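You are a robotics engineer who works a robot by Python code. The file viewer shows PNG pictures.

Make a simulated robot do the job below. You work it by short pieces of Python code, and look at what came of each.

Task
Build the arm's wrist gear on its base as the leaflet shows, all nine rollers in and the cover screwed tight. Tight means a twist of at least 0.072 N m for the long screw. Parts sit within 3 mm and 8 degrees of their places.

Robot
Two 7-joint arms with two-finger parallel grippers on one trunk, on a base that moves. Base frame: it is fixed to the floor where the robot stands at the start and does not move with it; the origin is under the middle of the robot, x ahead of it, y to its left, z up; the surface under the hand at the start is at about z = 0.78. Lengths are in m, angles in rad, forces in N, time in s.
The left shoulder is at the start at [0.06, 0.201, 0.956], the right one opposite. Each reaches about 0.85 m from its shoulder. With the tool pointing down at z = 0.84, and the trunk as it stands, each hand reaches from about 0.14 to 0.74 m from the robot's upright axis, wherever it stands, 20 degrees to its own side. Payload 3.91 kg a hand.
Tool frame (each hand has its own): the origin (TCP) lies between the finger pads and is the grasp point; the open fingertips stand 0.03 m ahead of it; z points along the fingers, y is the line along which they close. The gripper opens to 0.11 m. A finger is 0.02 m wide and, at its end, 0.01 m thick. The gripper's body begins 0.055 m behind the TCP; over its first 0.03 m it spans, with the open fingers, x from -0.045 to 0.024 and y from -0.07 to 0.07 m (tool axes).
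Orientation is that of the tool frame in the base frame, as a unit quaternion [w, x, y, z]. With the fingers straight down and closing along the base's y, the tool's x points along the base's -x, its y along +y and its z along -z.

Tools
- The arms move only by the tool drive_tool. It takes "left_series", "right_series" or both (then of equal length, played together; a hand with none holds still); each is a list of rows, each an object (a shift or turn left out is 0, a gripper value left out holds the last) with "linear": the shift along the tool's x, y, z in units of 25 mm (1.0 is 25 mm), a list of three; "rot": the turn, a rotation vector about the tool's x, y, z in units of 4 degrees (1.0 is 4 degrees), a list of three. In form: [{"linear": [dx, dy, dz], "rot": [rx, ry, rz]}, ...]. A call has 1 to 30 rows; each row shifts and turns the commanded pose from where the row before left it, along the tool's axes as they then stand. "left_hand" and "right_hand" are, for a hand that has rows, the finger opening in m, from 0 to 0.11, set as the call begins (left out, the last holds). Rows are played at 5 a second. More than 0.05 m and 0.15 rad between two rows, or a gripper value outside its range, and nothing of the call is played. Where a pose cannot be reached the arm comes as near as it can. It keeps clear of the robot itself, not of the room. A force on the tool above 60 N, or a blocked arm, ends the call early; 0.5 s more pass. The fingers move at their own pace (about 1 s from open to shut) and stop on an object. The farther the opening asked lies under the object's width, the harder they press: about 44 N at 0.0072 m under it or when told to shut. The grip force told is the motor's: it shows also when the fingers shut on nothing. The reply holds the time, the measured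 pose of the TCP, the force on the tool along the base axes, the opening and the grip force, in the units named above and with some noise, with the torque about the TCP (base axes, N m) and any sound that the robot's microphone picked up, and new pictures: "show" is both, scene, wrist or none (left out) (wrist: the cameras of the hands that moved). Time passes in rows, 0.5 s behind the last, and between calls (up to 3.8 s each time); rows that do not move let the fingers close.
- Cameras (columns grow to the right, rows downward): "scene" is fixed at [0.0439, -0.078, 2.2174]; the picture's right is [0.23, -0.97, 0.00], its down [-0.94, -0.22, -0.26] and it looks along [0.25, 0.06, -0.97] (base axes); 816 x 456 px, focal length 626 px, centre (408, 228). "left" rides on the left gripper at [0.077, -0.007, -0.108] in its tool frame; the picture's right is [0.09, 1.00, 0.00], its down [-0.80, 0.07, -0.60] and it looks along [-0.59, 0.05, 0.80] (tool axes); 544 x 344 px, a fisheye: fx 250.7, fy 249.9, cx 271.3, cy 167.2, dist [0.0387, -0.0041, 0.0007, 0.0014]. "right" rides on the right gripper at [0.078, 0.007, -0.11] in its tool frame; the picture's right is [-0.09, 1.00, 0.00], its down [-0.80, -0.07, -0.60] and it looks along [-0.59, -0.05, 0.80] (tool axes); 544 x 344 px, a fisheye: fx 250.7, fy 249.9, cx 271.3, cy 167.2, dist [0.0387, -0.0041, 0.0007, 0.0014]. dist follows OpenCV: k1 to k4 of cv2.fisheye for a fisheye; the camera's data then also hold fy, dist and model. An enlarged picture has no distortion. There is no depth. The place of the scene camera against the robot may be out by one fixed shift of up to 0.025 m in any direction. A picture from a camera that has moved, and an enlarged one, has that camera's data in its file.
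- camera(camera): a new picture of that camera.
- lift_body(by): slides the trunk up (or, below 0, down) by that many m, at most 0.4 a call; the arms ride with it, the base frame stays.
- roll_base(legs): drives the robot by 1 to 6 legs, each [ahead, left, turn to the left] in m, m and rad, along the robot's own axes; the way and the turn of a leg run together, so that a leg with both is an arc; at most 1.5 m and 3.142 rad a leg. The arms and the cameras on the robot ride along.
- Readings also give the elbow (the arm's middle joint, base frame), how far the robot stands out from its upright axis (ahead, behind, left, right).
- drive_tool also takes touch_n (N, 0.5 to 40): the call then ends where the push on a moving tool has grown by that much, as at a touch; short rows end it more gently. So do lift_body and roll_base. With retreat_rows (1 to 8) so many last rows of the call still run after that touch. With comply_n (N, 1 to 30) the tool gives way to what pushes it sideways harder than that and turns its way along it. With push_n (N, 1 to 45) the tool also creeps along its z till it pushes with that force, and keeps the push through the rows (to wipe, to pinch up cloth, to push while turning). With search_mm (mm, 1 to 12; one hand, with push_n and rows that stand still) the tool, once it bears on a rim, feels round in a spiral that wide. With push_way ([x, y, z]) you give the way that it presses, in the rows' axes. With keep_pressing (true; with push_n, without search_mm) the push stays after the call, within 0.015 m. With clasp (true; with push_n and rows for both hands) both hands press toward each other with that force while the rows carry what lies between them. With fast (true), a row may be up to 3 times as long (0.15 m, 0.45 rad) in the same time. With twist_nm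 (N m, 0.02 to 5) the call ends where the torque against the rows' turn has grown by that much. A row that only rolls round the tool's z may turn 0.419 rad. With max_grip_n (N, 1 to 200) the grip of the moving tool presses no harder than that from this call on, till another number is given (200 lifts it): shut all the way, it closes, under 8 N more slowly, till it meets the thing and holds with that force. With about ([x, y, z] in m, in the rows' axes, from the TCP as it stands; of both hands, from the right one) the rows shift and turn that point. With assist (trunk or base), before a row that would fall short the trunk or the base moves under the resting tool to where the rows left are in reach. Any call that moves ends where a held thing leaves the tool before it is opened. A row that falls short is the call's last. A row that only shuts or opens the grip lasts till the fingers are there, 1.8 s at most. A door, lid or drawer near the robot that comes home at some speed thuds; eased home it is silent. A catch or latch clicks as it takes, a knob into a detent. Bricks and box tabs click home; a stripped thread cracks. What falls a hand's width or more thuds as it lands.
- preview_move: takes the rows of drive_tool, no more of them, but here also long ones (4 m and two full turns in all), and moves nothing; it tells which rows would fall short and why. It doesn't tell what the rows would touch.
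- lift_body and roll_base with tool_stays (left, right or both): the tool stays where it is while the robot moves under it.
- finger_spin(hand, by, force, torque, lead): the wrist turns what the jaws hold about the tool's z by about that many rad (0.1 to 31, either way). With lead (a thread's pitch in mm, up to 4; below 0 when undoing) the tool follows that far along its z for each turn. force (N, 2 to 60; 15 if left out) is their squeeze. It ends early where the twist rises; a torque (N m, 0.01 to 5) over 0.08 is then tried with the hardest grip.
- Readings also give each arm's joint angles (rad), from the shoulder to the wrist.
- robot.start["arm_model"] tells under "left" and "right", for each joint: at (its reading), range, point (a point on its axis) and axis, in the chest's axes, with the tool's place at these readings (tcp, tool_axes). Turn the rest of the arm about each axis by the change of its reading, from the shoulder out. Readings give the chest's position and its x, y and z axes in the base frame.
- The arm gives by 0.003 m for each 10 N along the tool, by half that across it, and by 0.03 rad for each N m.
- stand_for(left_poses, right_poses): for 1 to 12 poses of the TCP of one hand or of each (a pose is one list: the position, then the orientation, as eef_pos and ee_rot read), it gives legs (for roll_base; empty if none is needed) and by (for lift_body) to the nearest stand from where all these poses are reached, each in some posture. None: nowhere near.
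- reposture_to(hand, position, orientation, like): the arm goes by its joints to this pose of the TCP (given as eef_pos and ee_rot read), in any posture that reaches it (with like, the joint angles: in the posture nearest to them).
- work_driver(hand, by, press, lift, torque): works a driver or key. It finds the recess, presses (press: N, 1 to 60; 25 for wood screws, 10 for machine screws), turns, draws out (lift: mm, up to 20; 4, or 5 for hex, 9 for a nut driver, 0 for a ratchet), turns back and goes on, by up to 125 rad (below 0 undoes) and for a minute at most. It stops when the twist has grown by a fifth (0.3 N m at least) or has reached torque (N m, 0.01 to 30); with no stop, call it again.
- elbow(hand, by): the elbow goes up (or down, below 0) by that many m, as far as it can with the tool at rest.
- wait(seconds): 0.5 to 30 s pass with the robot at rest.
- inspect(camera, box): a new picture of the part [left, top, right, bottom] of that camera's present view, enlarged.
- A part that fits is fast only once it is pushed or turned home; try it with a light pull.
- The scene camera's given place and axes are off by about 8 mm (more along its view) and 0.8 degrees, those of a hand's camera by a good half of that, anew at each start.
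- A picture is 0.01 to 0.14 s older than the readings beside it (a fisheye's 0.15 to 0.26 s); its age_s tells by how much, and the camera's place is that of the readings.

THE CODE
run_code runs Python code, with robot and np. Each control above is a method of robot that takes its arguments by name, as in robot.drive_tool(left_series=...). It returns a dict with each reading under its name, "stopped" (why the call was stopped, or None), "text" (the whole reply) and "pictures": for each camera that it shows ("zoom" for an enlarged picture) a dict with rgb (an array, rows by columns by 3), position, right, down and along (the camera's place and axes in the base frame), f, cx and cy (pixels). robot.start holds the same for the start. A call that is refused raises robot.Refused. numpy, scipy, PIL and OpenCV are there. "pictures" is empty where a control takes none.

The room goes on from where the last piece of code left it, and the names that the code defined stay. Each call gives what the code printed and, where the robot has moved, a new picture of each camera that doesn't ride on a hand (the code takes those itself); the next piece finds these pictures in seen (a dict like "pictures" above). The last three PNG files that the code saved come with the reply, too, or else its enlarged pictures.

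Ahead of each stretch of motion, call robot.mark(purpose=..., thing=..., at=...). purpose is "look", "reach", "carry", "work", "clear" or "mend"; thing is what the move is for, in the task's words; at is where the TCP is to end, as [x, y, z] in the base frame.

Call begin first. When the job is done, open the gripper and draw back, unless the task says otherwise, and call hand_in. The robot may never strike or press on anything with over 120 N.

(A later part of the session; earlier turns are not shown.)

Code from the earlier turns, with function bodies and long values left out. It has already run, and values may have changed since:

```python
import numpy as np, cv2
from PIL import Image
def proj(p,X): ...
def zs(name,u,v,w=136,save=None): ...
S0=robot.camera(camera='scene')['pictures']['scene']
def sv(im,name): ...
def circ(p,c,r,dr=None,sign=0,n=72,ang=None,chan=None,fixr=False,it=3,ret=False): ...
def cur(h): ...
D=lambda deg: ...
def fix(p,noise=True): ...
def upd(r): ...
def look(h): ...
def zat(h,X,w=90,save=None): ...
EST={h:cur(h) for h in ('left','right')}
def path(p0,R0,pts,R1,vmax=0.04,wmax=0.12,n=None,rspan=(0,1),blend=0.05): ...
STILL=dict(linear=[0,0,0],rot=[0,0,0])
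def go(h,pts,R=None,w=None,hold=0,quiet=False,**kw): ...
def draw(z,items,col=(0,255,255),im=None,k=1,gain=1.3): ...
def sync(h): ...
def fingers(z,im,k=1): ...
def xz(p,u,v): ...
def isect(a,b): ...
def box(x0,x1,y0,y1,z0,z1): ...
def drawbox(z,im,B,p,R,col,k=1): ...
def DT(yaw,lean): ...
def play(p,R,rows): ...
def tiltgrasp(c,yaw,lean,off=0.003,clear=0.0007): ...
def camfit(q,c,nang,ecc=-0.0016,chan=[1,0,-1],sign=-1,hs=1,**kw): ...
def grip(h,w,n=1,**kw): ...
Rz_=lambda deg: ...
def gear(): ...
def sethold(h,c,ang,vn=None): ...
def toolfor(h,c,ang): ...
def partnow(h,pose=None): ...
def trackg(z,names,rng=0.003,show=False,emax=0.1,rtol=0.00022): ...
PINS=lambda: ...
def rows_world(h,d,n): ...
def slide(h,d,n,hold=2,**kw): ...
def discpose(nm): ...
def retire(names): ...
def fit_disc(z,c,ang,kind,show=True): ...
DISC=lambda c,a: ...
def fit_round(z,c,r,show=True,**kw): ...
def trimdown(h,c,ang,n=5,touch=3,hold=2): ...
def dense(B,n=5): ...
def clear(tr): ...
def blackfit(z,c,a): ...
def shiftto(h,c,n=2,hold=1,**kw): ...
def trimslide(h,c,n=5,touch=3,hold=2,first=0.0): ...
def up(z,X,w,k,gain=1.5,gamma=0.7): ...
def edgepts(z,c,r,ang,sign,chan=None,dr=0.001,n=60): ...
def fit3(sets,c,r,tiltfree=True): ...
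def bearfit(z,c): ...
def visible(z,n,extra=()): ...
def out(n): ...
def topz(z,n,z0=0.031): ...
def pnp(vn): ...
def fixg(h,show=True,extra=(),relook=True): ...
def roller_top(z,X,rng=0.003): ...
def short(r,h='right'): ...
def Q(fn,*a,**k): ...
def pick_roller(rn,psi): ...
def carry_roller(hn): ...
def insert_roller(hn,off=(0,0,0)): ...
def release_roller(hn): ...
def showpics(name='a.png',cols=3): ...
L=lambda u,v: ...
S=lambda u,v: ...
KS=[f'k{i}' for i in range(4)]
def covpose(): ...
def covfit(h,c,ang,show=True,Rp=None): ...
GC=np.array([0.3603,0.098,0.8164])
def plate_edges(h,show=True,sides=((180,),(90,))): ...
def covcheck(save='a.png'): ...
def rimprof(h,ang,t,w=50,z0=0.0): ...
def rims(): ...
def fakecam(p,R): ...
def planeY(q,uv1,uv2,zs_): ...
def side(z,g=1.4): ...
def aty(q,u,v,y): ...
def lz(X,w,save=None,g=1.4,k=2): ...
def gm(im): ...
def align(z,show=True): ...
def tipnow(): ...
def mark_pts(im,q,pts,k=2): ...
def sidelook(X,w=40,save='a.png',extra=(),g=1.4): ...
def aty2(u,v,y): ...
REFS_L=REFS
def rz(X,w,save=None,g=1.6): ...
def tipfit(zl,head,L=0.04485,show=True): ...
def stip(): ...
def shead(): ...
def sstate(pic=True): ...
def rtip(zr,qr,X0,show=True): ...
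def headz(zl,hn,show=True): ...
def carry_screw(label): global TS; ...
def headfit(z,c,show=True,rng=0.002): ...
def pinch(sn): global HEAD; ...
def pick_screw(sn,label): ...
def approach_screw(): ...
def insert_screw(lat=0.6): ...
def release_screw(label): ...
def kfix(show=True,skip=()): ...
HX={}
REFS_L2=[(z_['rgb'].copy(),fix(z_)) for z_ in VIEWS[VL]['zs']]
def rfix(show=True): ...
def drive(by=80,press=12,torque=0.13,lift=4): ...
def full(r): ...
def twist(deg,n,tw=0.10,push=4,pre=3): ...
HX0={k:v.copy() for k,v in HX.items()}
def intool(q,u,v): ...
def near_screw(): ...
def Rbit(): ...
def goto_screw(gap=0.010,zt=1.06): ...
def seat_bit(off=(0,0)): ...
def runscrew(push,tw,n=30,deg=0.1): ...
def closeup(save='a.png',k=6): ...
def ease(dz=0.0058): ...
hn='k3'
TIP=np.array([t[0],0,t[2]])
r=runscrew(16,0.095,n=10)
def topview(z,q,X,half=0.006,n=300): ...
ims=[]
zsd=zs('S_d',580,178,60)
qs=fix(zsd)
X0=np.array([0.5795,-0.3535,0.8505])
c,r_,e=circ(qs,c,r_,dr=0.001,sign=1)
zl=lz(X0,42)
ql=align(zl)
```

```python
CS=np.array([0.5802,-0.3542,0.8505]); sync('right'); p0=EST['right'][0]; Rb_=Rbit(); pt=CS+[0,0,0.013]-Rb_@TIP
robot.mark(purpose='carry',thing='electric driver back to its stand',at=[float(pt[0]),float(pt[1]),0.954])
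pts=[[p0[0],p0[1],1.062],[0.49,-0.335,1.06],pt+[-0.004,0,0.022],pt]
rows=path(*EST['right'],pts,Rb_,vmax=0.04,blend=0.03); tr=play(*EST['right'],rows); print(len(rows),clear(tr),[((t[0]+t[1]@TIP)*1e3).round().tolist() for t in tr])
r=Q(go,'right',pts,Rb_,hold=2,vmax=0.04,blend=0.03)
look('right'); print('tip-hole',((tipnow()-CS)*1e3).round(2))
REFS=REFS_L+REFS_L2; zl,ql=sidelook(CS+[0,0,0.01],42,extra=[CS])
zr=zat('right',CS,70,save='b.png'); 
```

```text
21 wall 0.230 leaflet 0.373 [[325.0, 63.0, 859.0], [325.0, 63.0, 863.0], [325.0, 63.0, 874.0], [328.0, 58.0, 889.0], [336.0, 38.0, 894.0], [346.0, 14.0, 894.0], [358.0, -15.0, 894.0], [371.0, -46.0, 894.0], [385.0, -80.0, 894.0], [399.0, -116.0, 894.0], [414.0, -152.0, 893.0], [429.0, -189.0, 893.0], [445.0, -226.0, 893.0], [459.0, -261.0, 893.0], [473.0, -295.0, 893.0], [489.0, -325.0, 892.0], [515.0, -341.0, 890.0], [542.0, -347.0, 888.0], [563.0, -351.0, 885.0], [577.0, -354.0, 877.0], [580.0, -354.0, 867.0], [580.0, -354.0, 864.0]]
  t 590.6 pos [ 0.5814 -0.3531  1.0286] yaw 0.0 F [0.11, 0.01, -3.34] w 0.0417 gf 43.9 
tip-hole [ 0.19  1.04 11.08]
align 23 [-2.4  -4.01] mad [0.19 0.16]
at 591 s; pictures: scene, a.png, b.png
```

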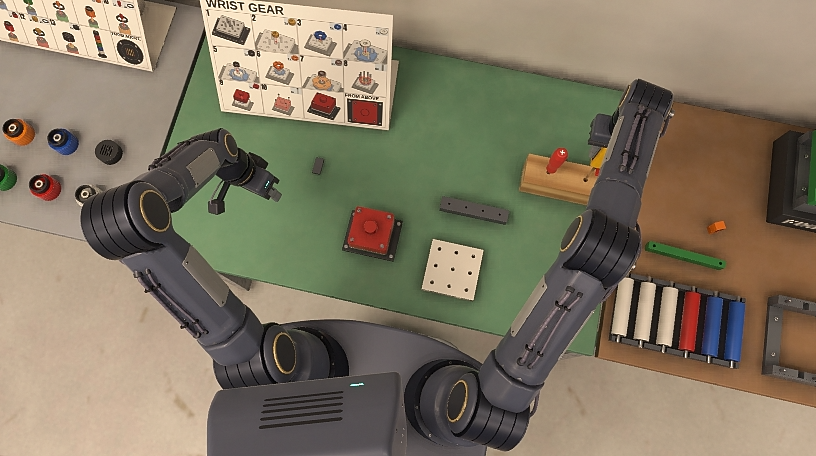

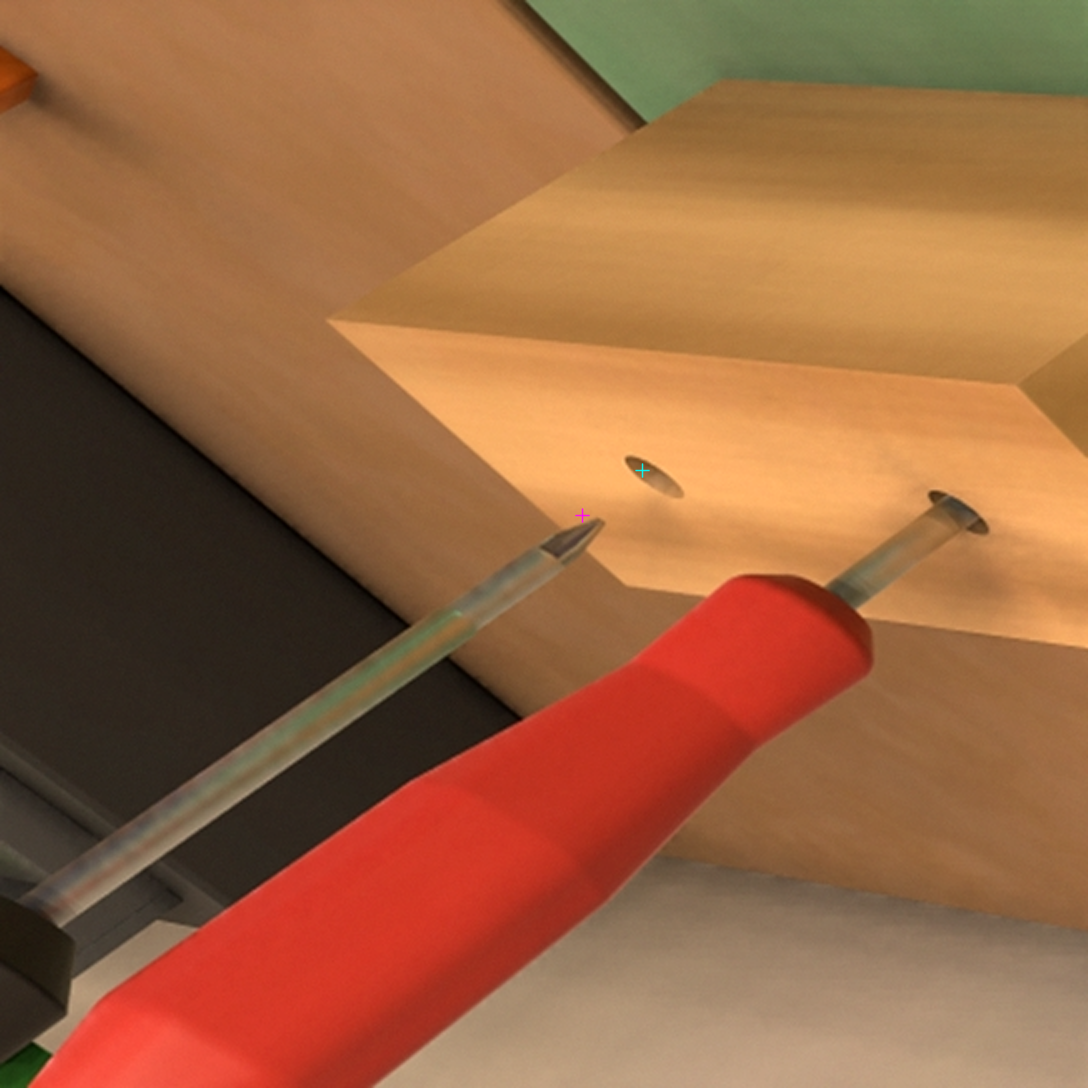

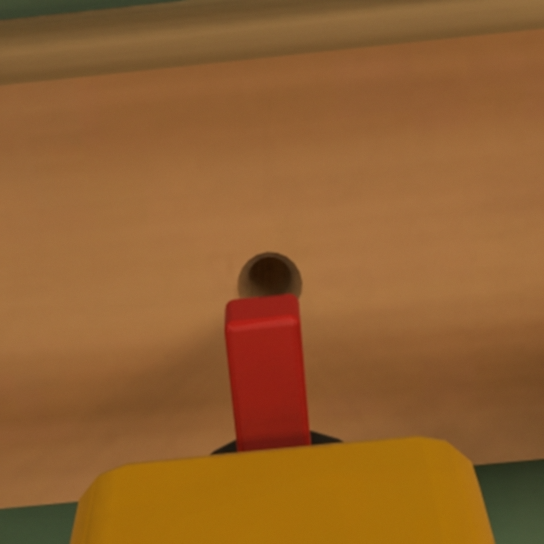

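```python
sync('right')
rows=rows_world('right',[-0.0006,-0.0008,-0.008],2)+rows_world('right',[0,0,-0.060],10)+rows_world('right',[0,0,-0.0095],4)+[STILL]
r=upd(robot.drive_tool(right_series=rows,touch_n=4.5)); full(r)
look('right'); print('tip',tipnow(),((tipnow()-CS)*1e3).round(2))
zd=lz([0.579,-0.354,0.90],60,'a.png')
```

```text
t: 594.9
right_eef_pos: [0.5802, -0.3536, 0.9529]
right_ee_rot: [-0.009, 0.0, 1.0, 0.002]
right_ft_force: [0.8, -0.1, -2.7]
right_torque: [0.01, -0.04, -0.02]
right joints allow a turn about the tool's z of: [3.665, -3.142]
stopped in row 17 (right hand): the force on the tool changed by as much as was asked; the commanded pose now lies on the row's line, as far along as the tool got
tip [ 0.5805 -0.3536  0.7866] [  0.29   0.62 -63.85]
at 595 s; pictures: scene, a.png
```

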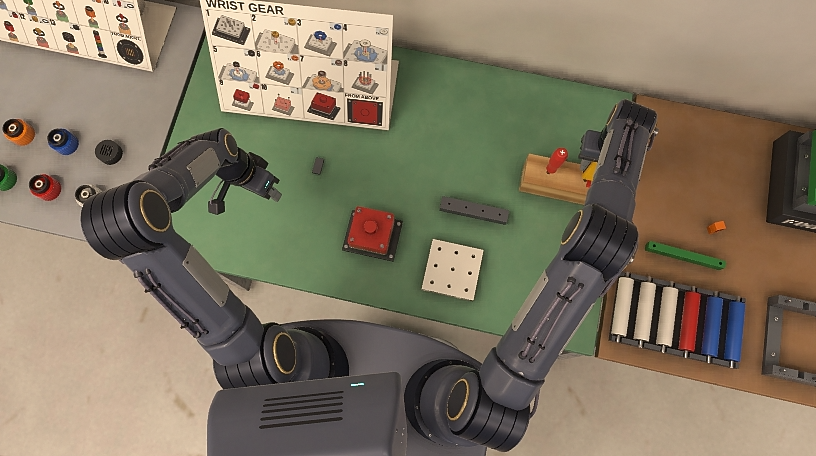

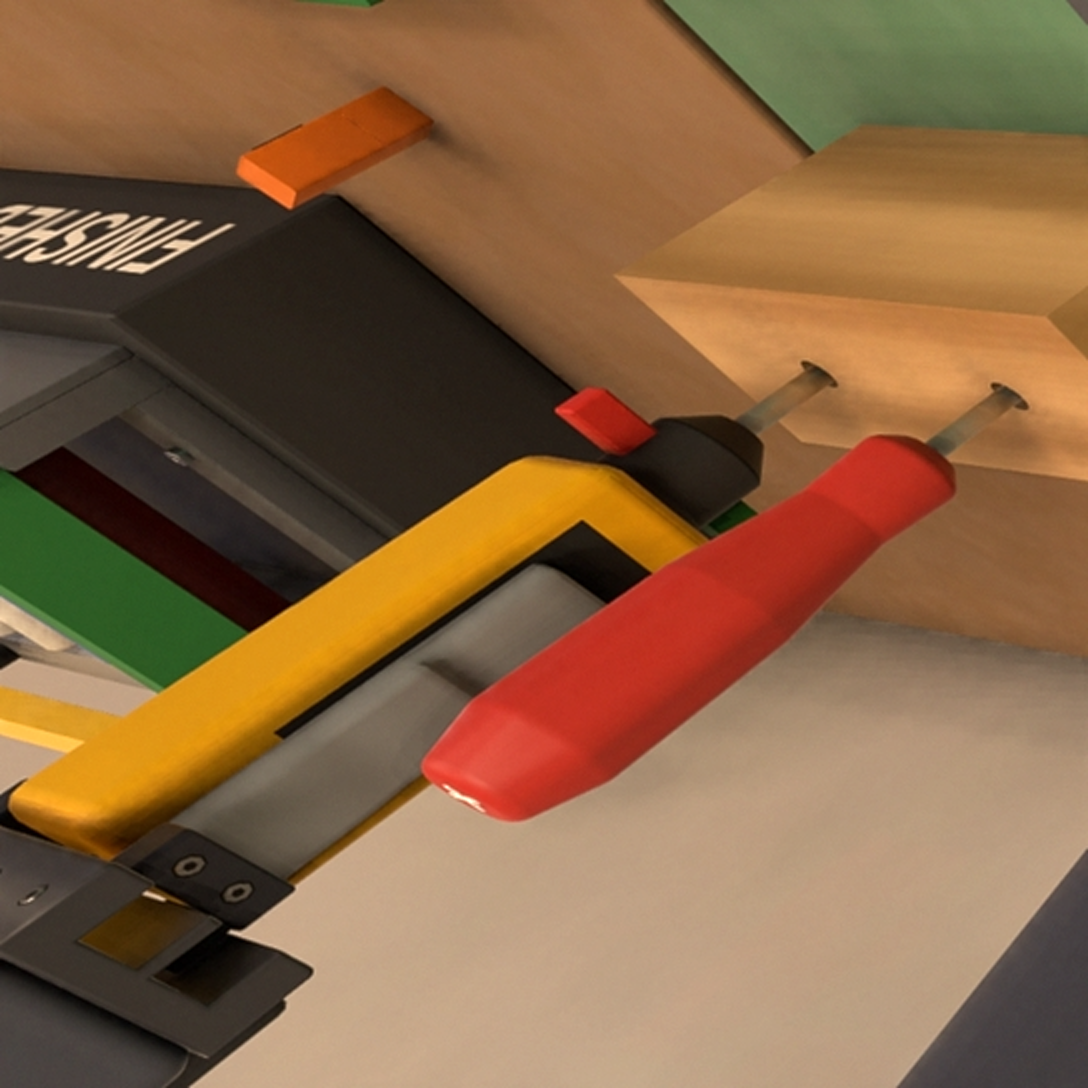

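```python
pe=np.array([0.47,-0.33,1.09])
robot.mark(purpose='clear',thing='electric driver',at=[float(x) for x in pe])
r=Q(grip,'right',0.066,1)
sync('right'); p0=EST['right'][0]
pts=[[p0[0],p0[1],1.09],pe]
rows=path(*EST['right'],pts,D(0),vmax=0.035,blend=0.025); tr=play(*EST['right'],rows); print([(t[0]*1e3).round().tolist() for t in tr])
r=Q(go,'right',pts,D(0),hold=2,vmax=0.035,blend=0.025)
zd=lz([0.579,-0.354,0.92],70,'a.png')
z2=zs('S_b',372,228,100,save='b.png'); z2['view']='S'
zl=lz(GC+[0,0,0.025],100,'c.png')
```

```text
t 595.7 pos [ 0.5803 -0.3539  0.9533] yaw 0.0 F [-0.23, 0.26, -1.3] w 0.0658 gf 0.2 
[[581.0, -354.0, 954.0], [581.0, -354.0, 960.0], [581.0, -354.0, 975.0], [581.0, -354.0, 998.0], [581.0, -354.0, 1026.0], [581.0, -354.0, 1058.0], [571.0, -352.0, 1087.0], [540.0, -345.0, 1090.0], [513.0, -339.0, 1090.0], [490.0, -334.0, 1090.0], [475.0, -331.0, 1090.0], [470.0, -330.0, 1090.0]]
  t 598.4 pos [ 0.4717 -0.3301  1.0905] yaw 0.0 F [0.02, 0.14, -0.2] w 0.0658 gf 0.1
at 598 s; pictures: scene, a.png, b.png, c.png
```

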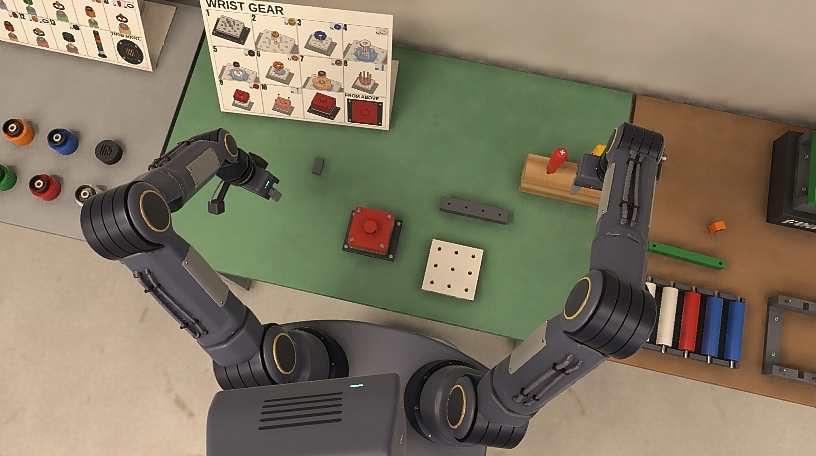

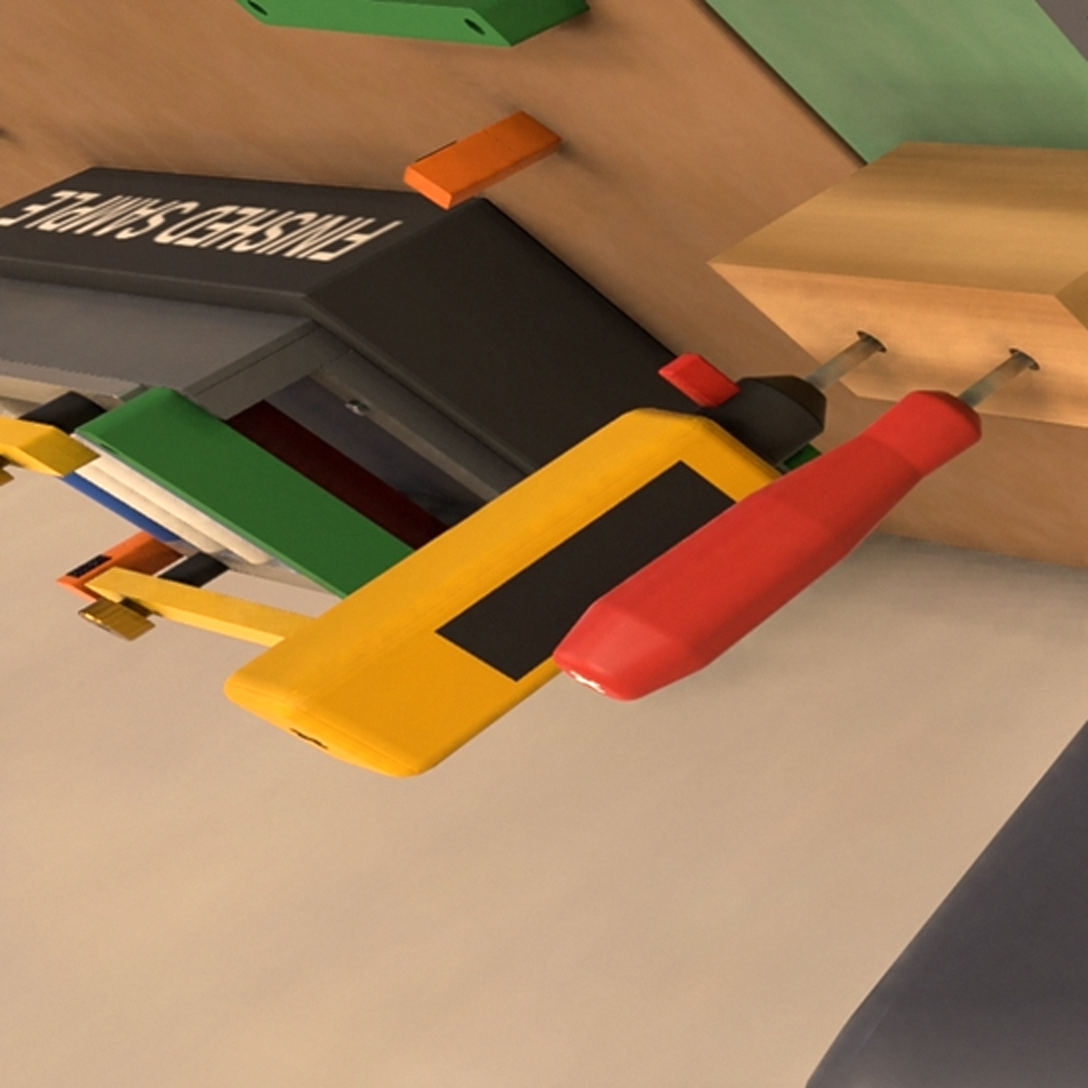

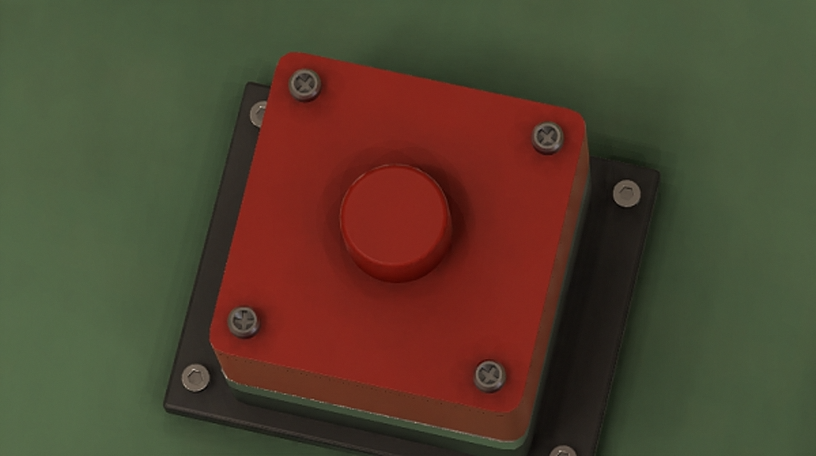

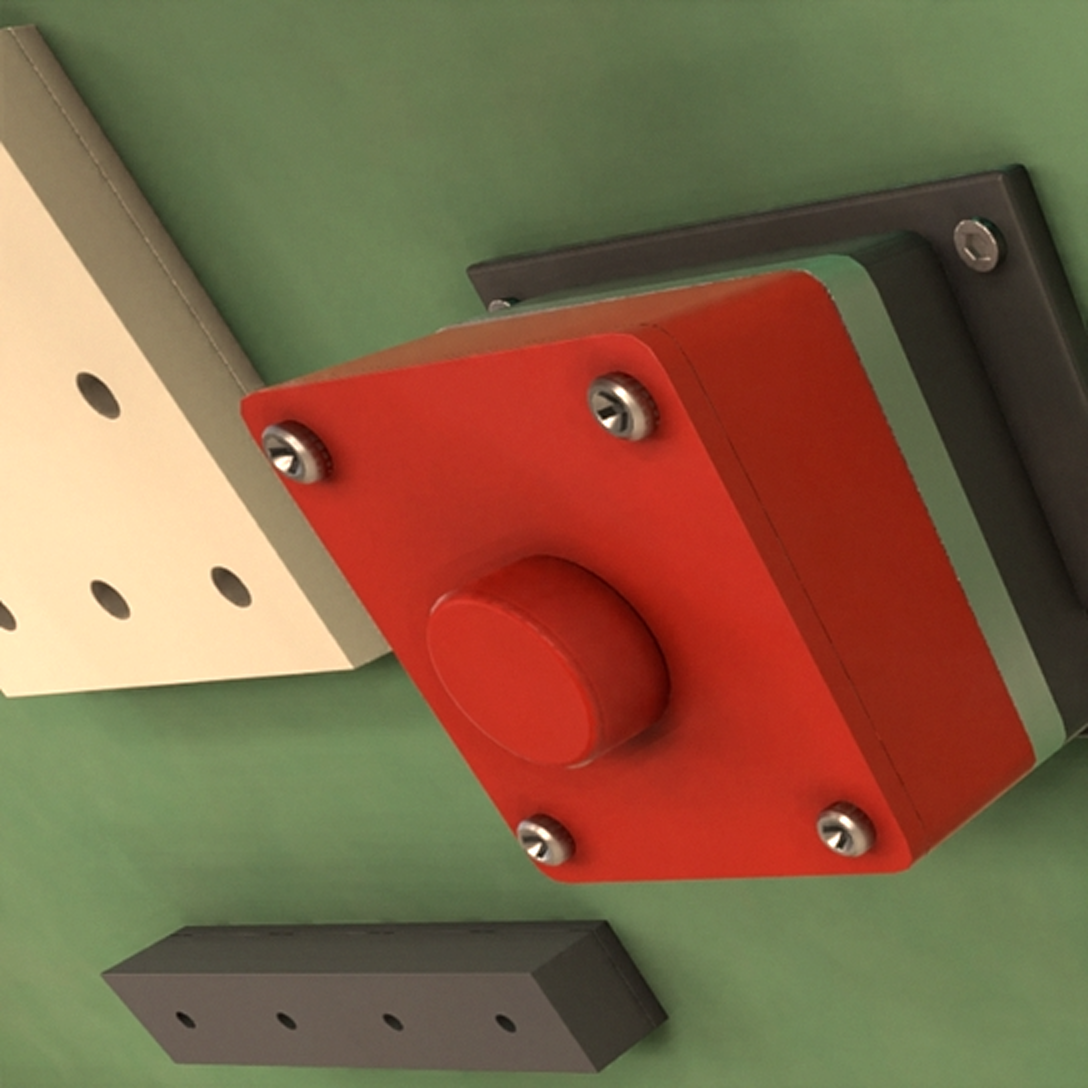

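```python
robot.mark(purpose='clear',thing='finished gear',at=[float(x) for x in cur('left')[0]])
r=Q(grip,'left',0.08,1)
s1=robot.camera(camera='scene')['pictures']['scene']['rgb']; s0=robot.start['pictures']['scene']['rgb'] if 'scene' in robot.start['pictures'] else S0['rgb']
sv(cv2.resize(np.vstack([s0,s1]),None,fx=1.4,fy=1.4,interpolation=cv2.INTER_CUBIC),'a.png')
z=zs('S_k',318,165,60,save='b.png')
```

```text
t 599.5 pos [0.3682 0.3202 0.9521] yaw -14.5 F [-0.22, 0.02, -0.08] w 0.0804 gf 0.0
at 600 s; pictures: scene, a.png, b.png
```

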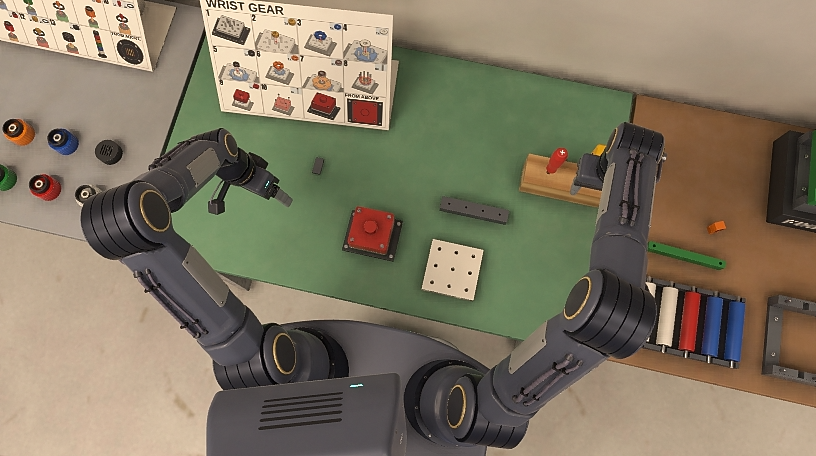

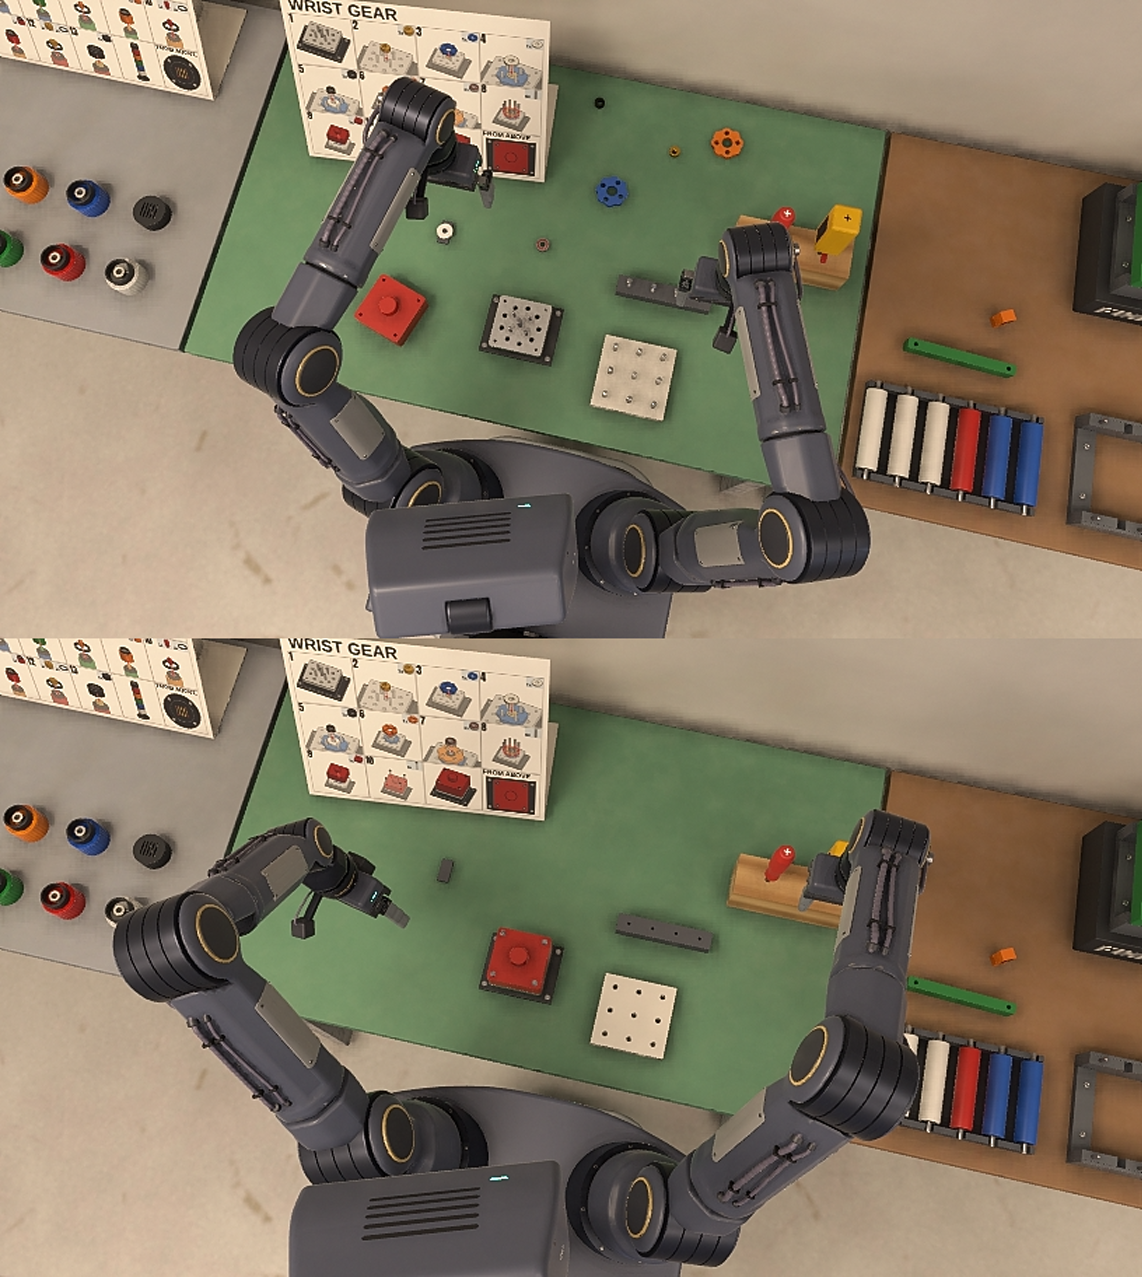

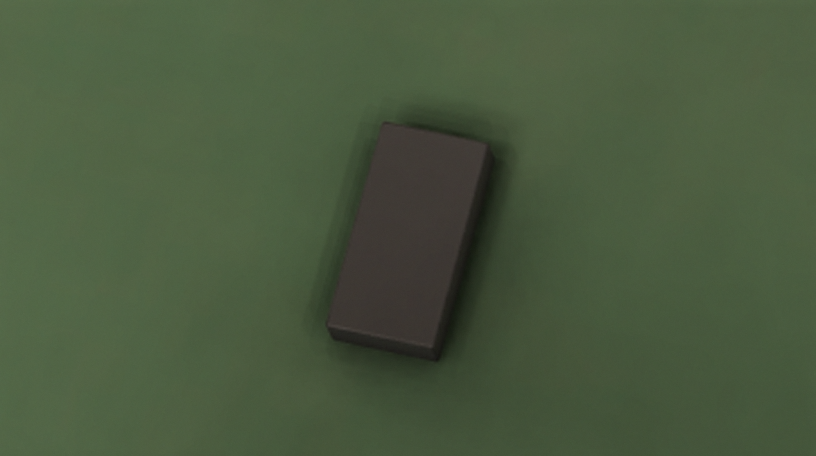

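Request:
hand_in()

```text
Handed in.
```

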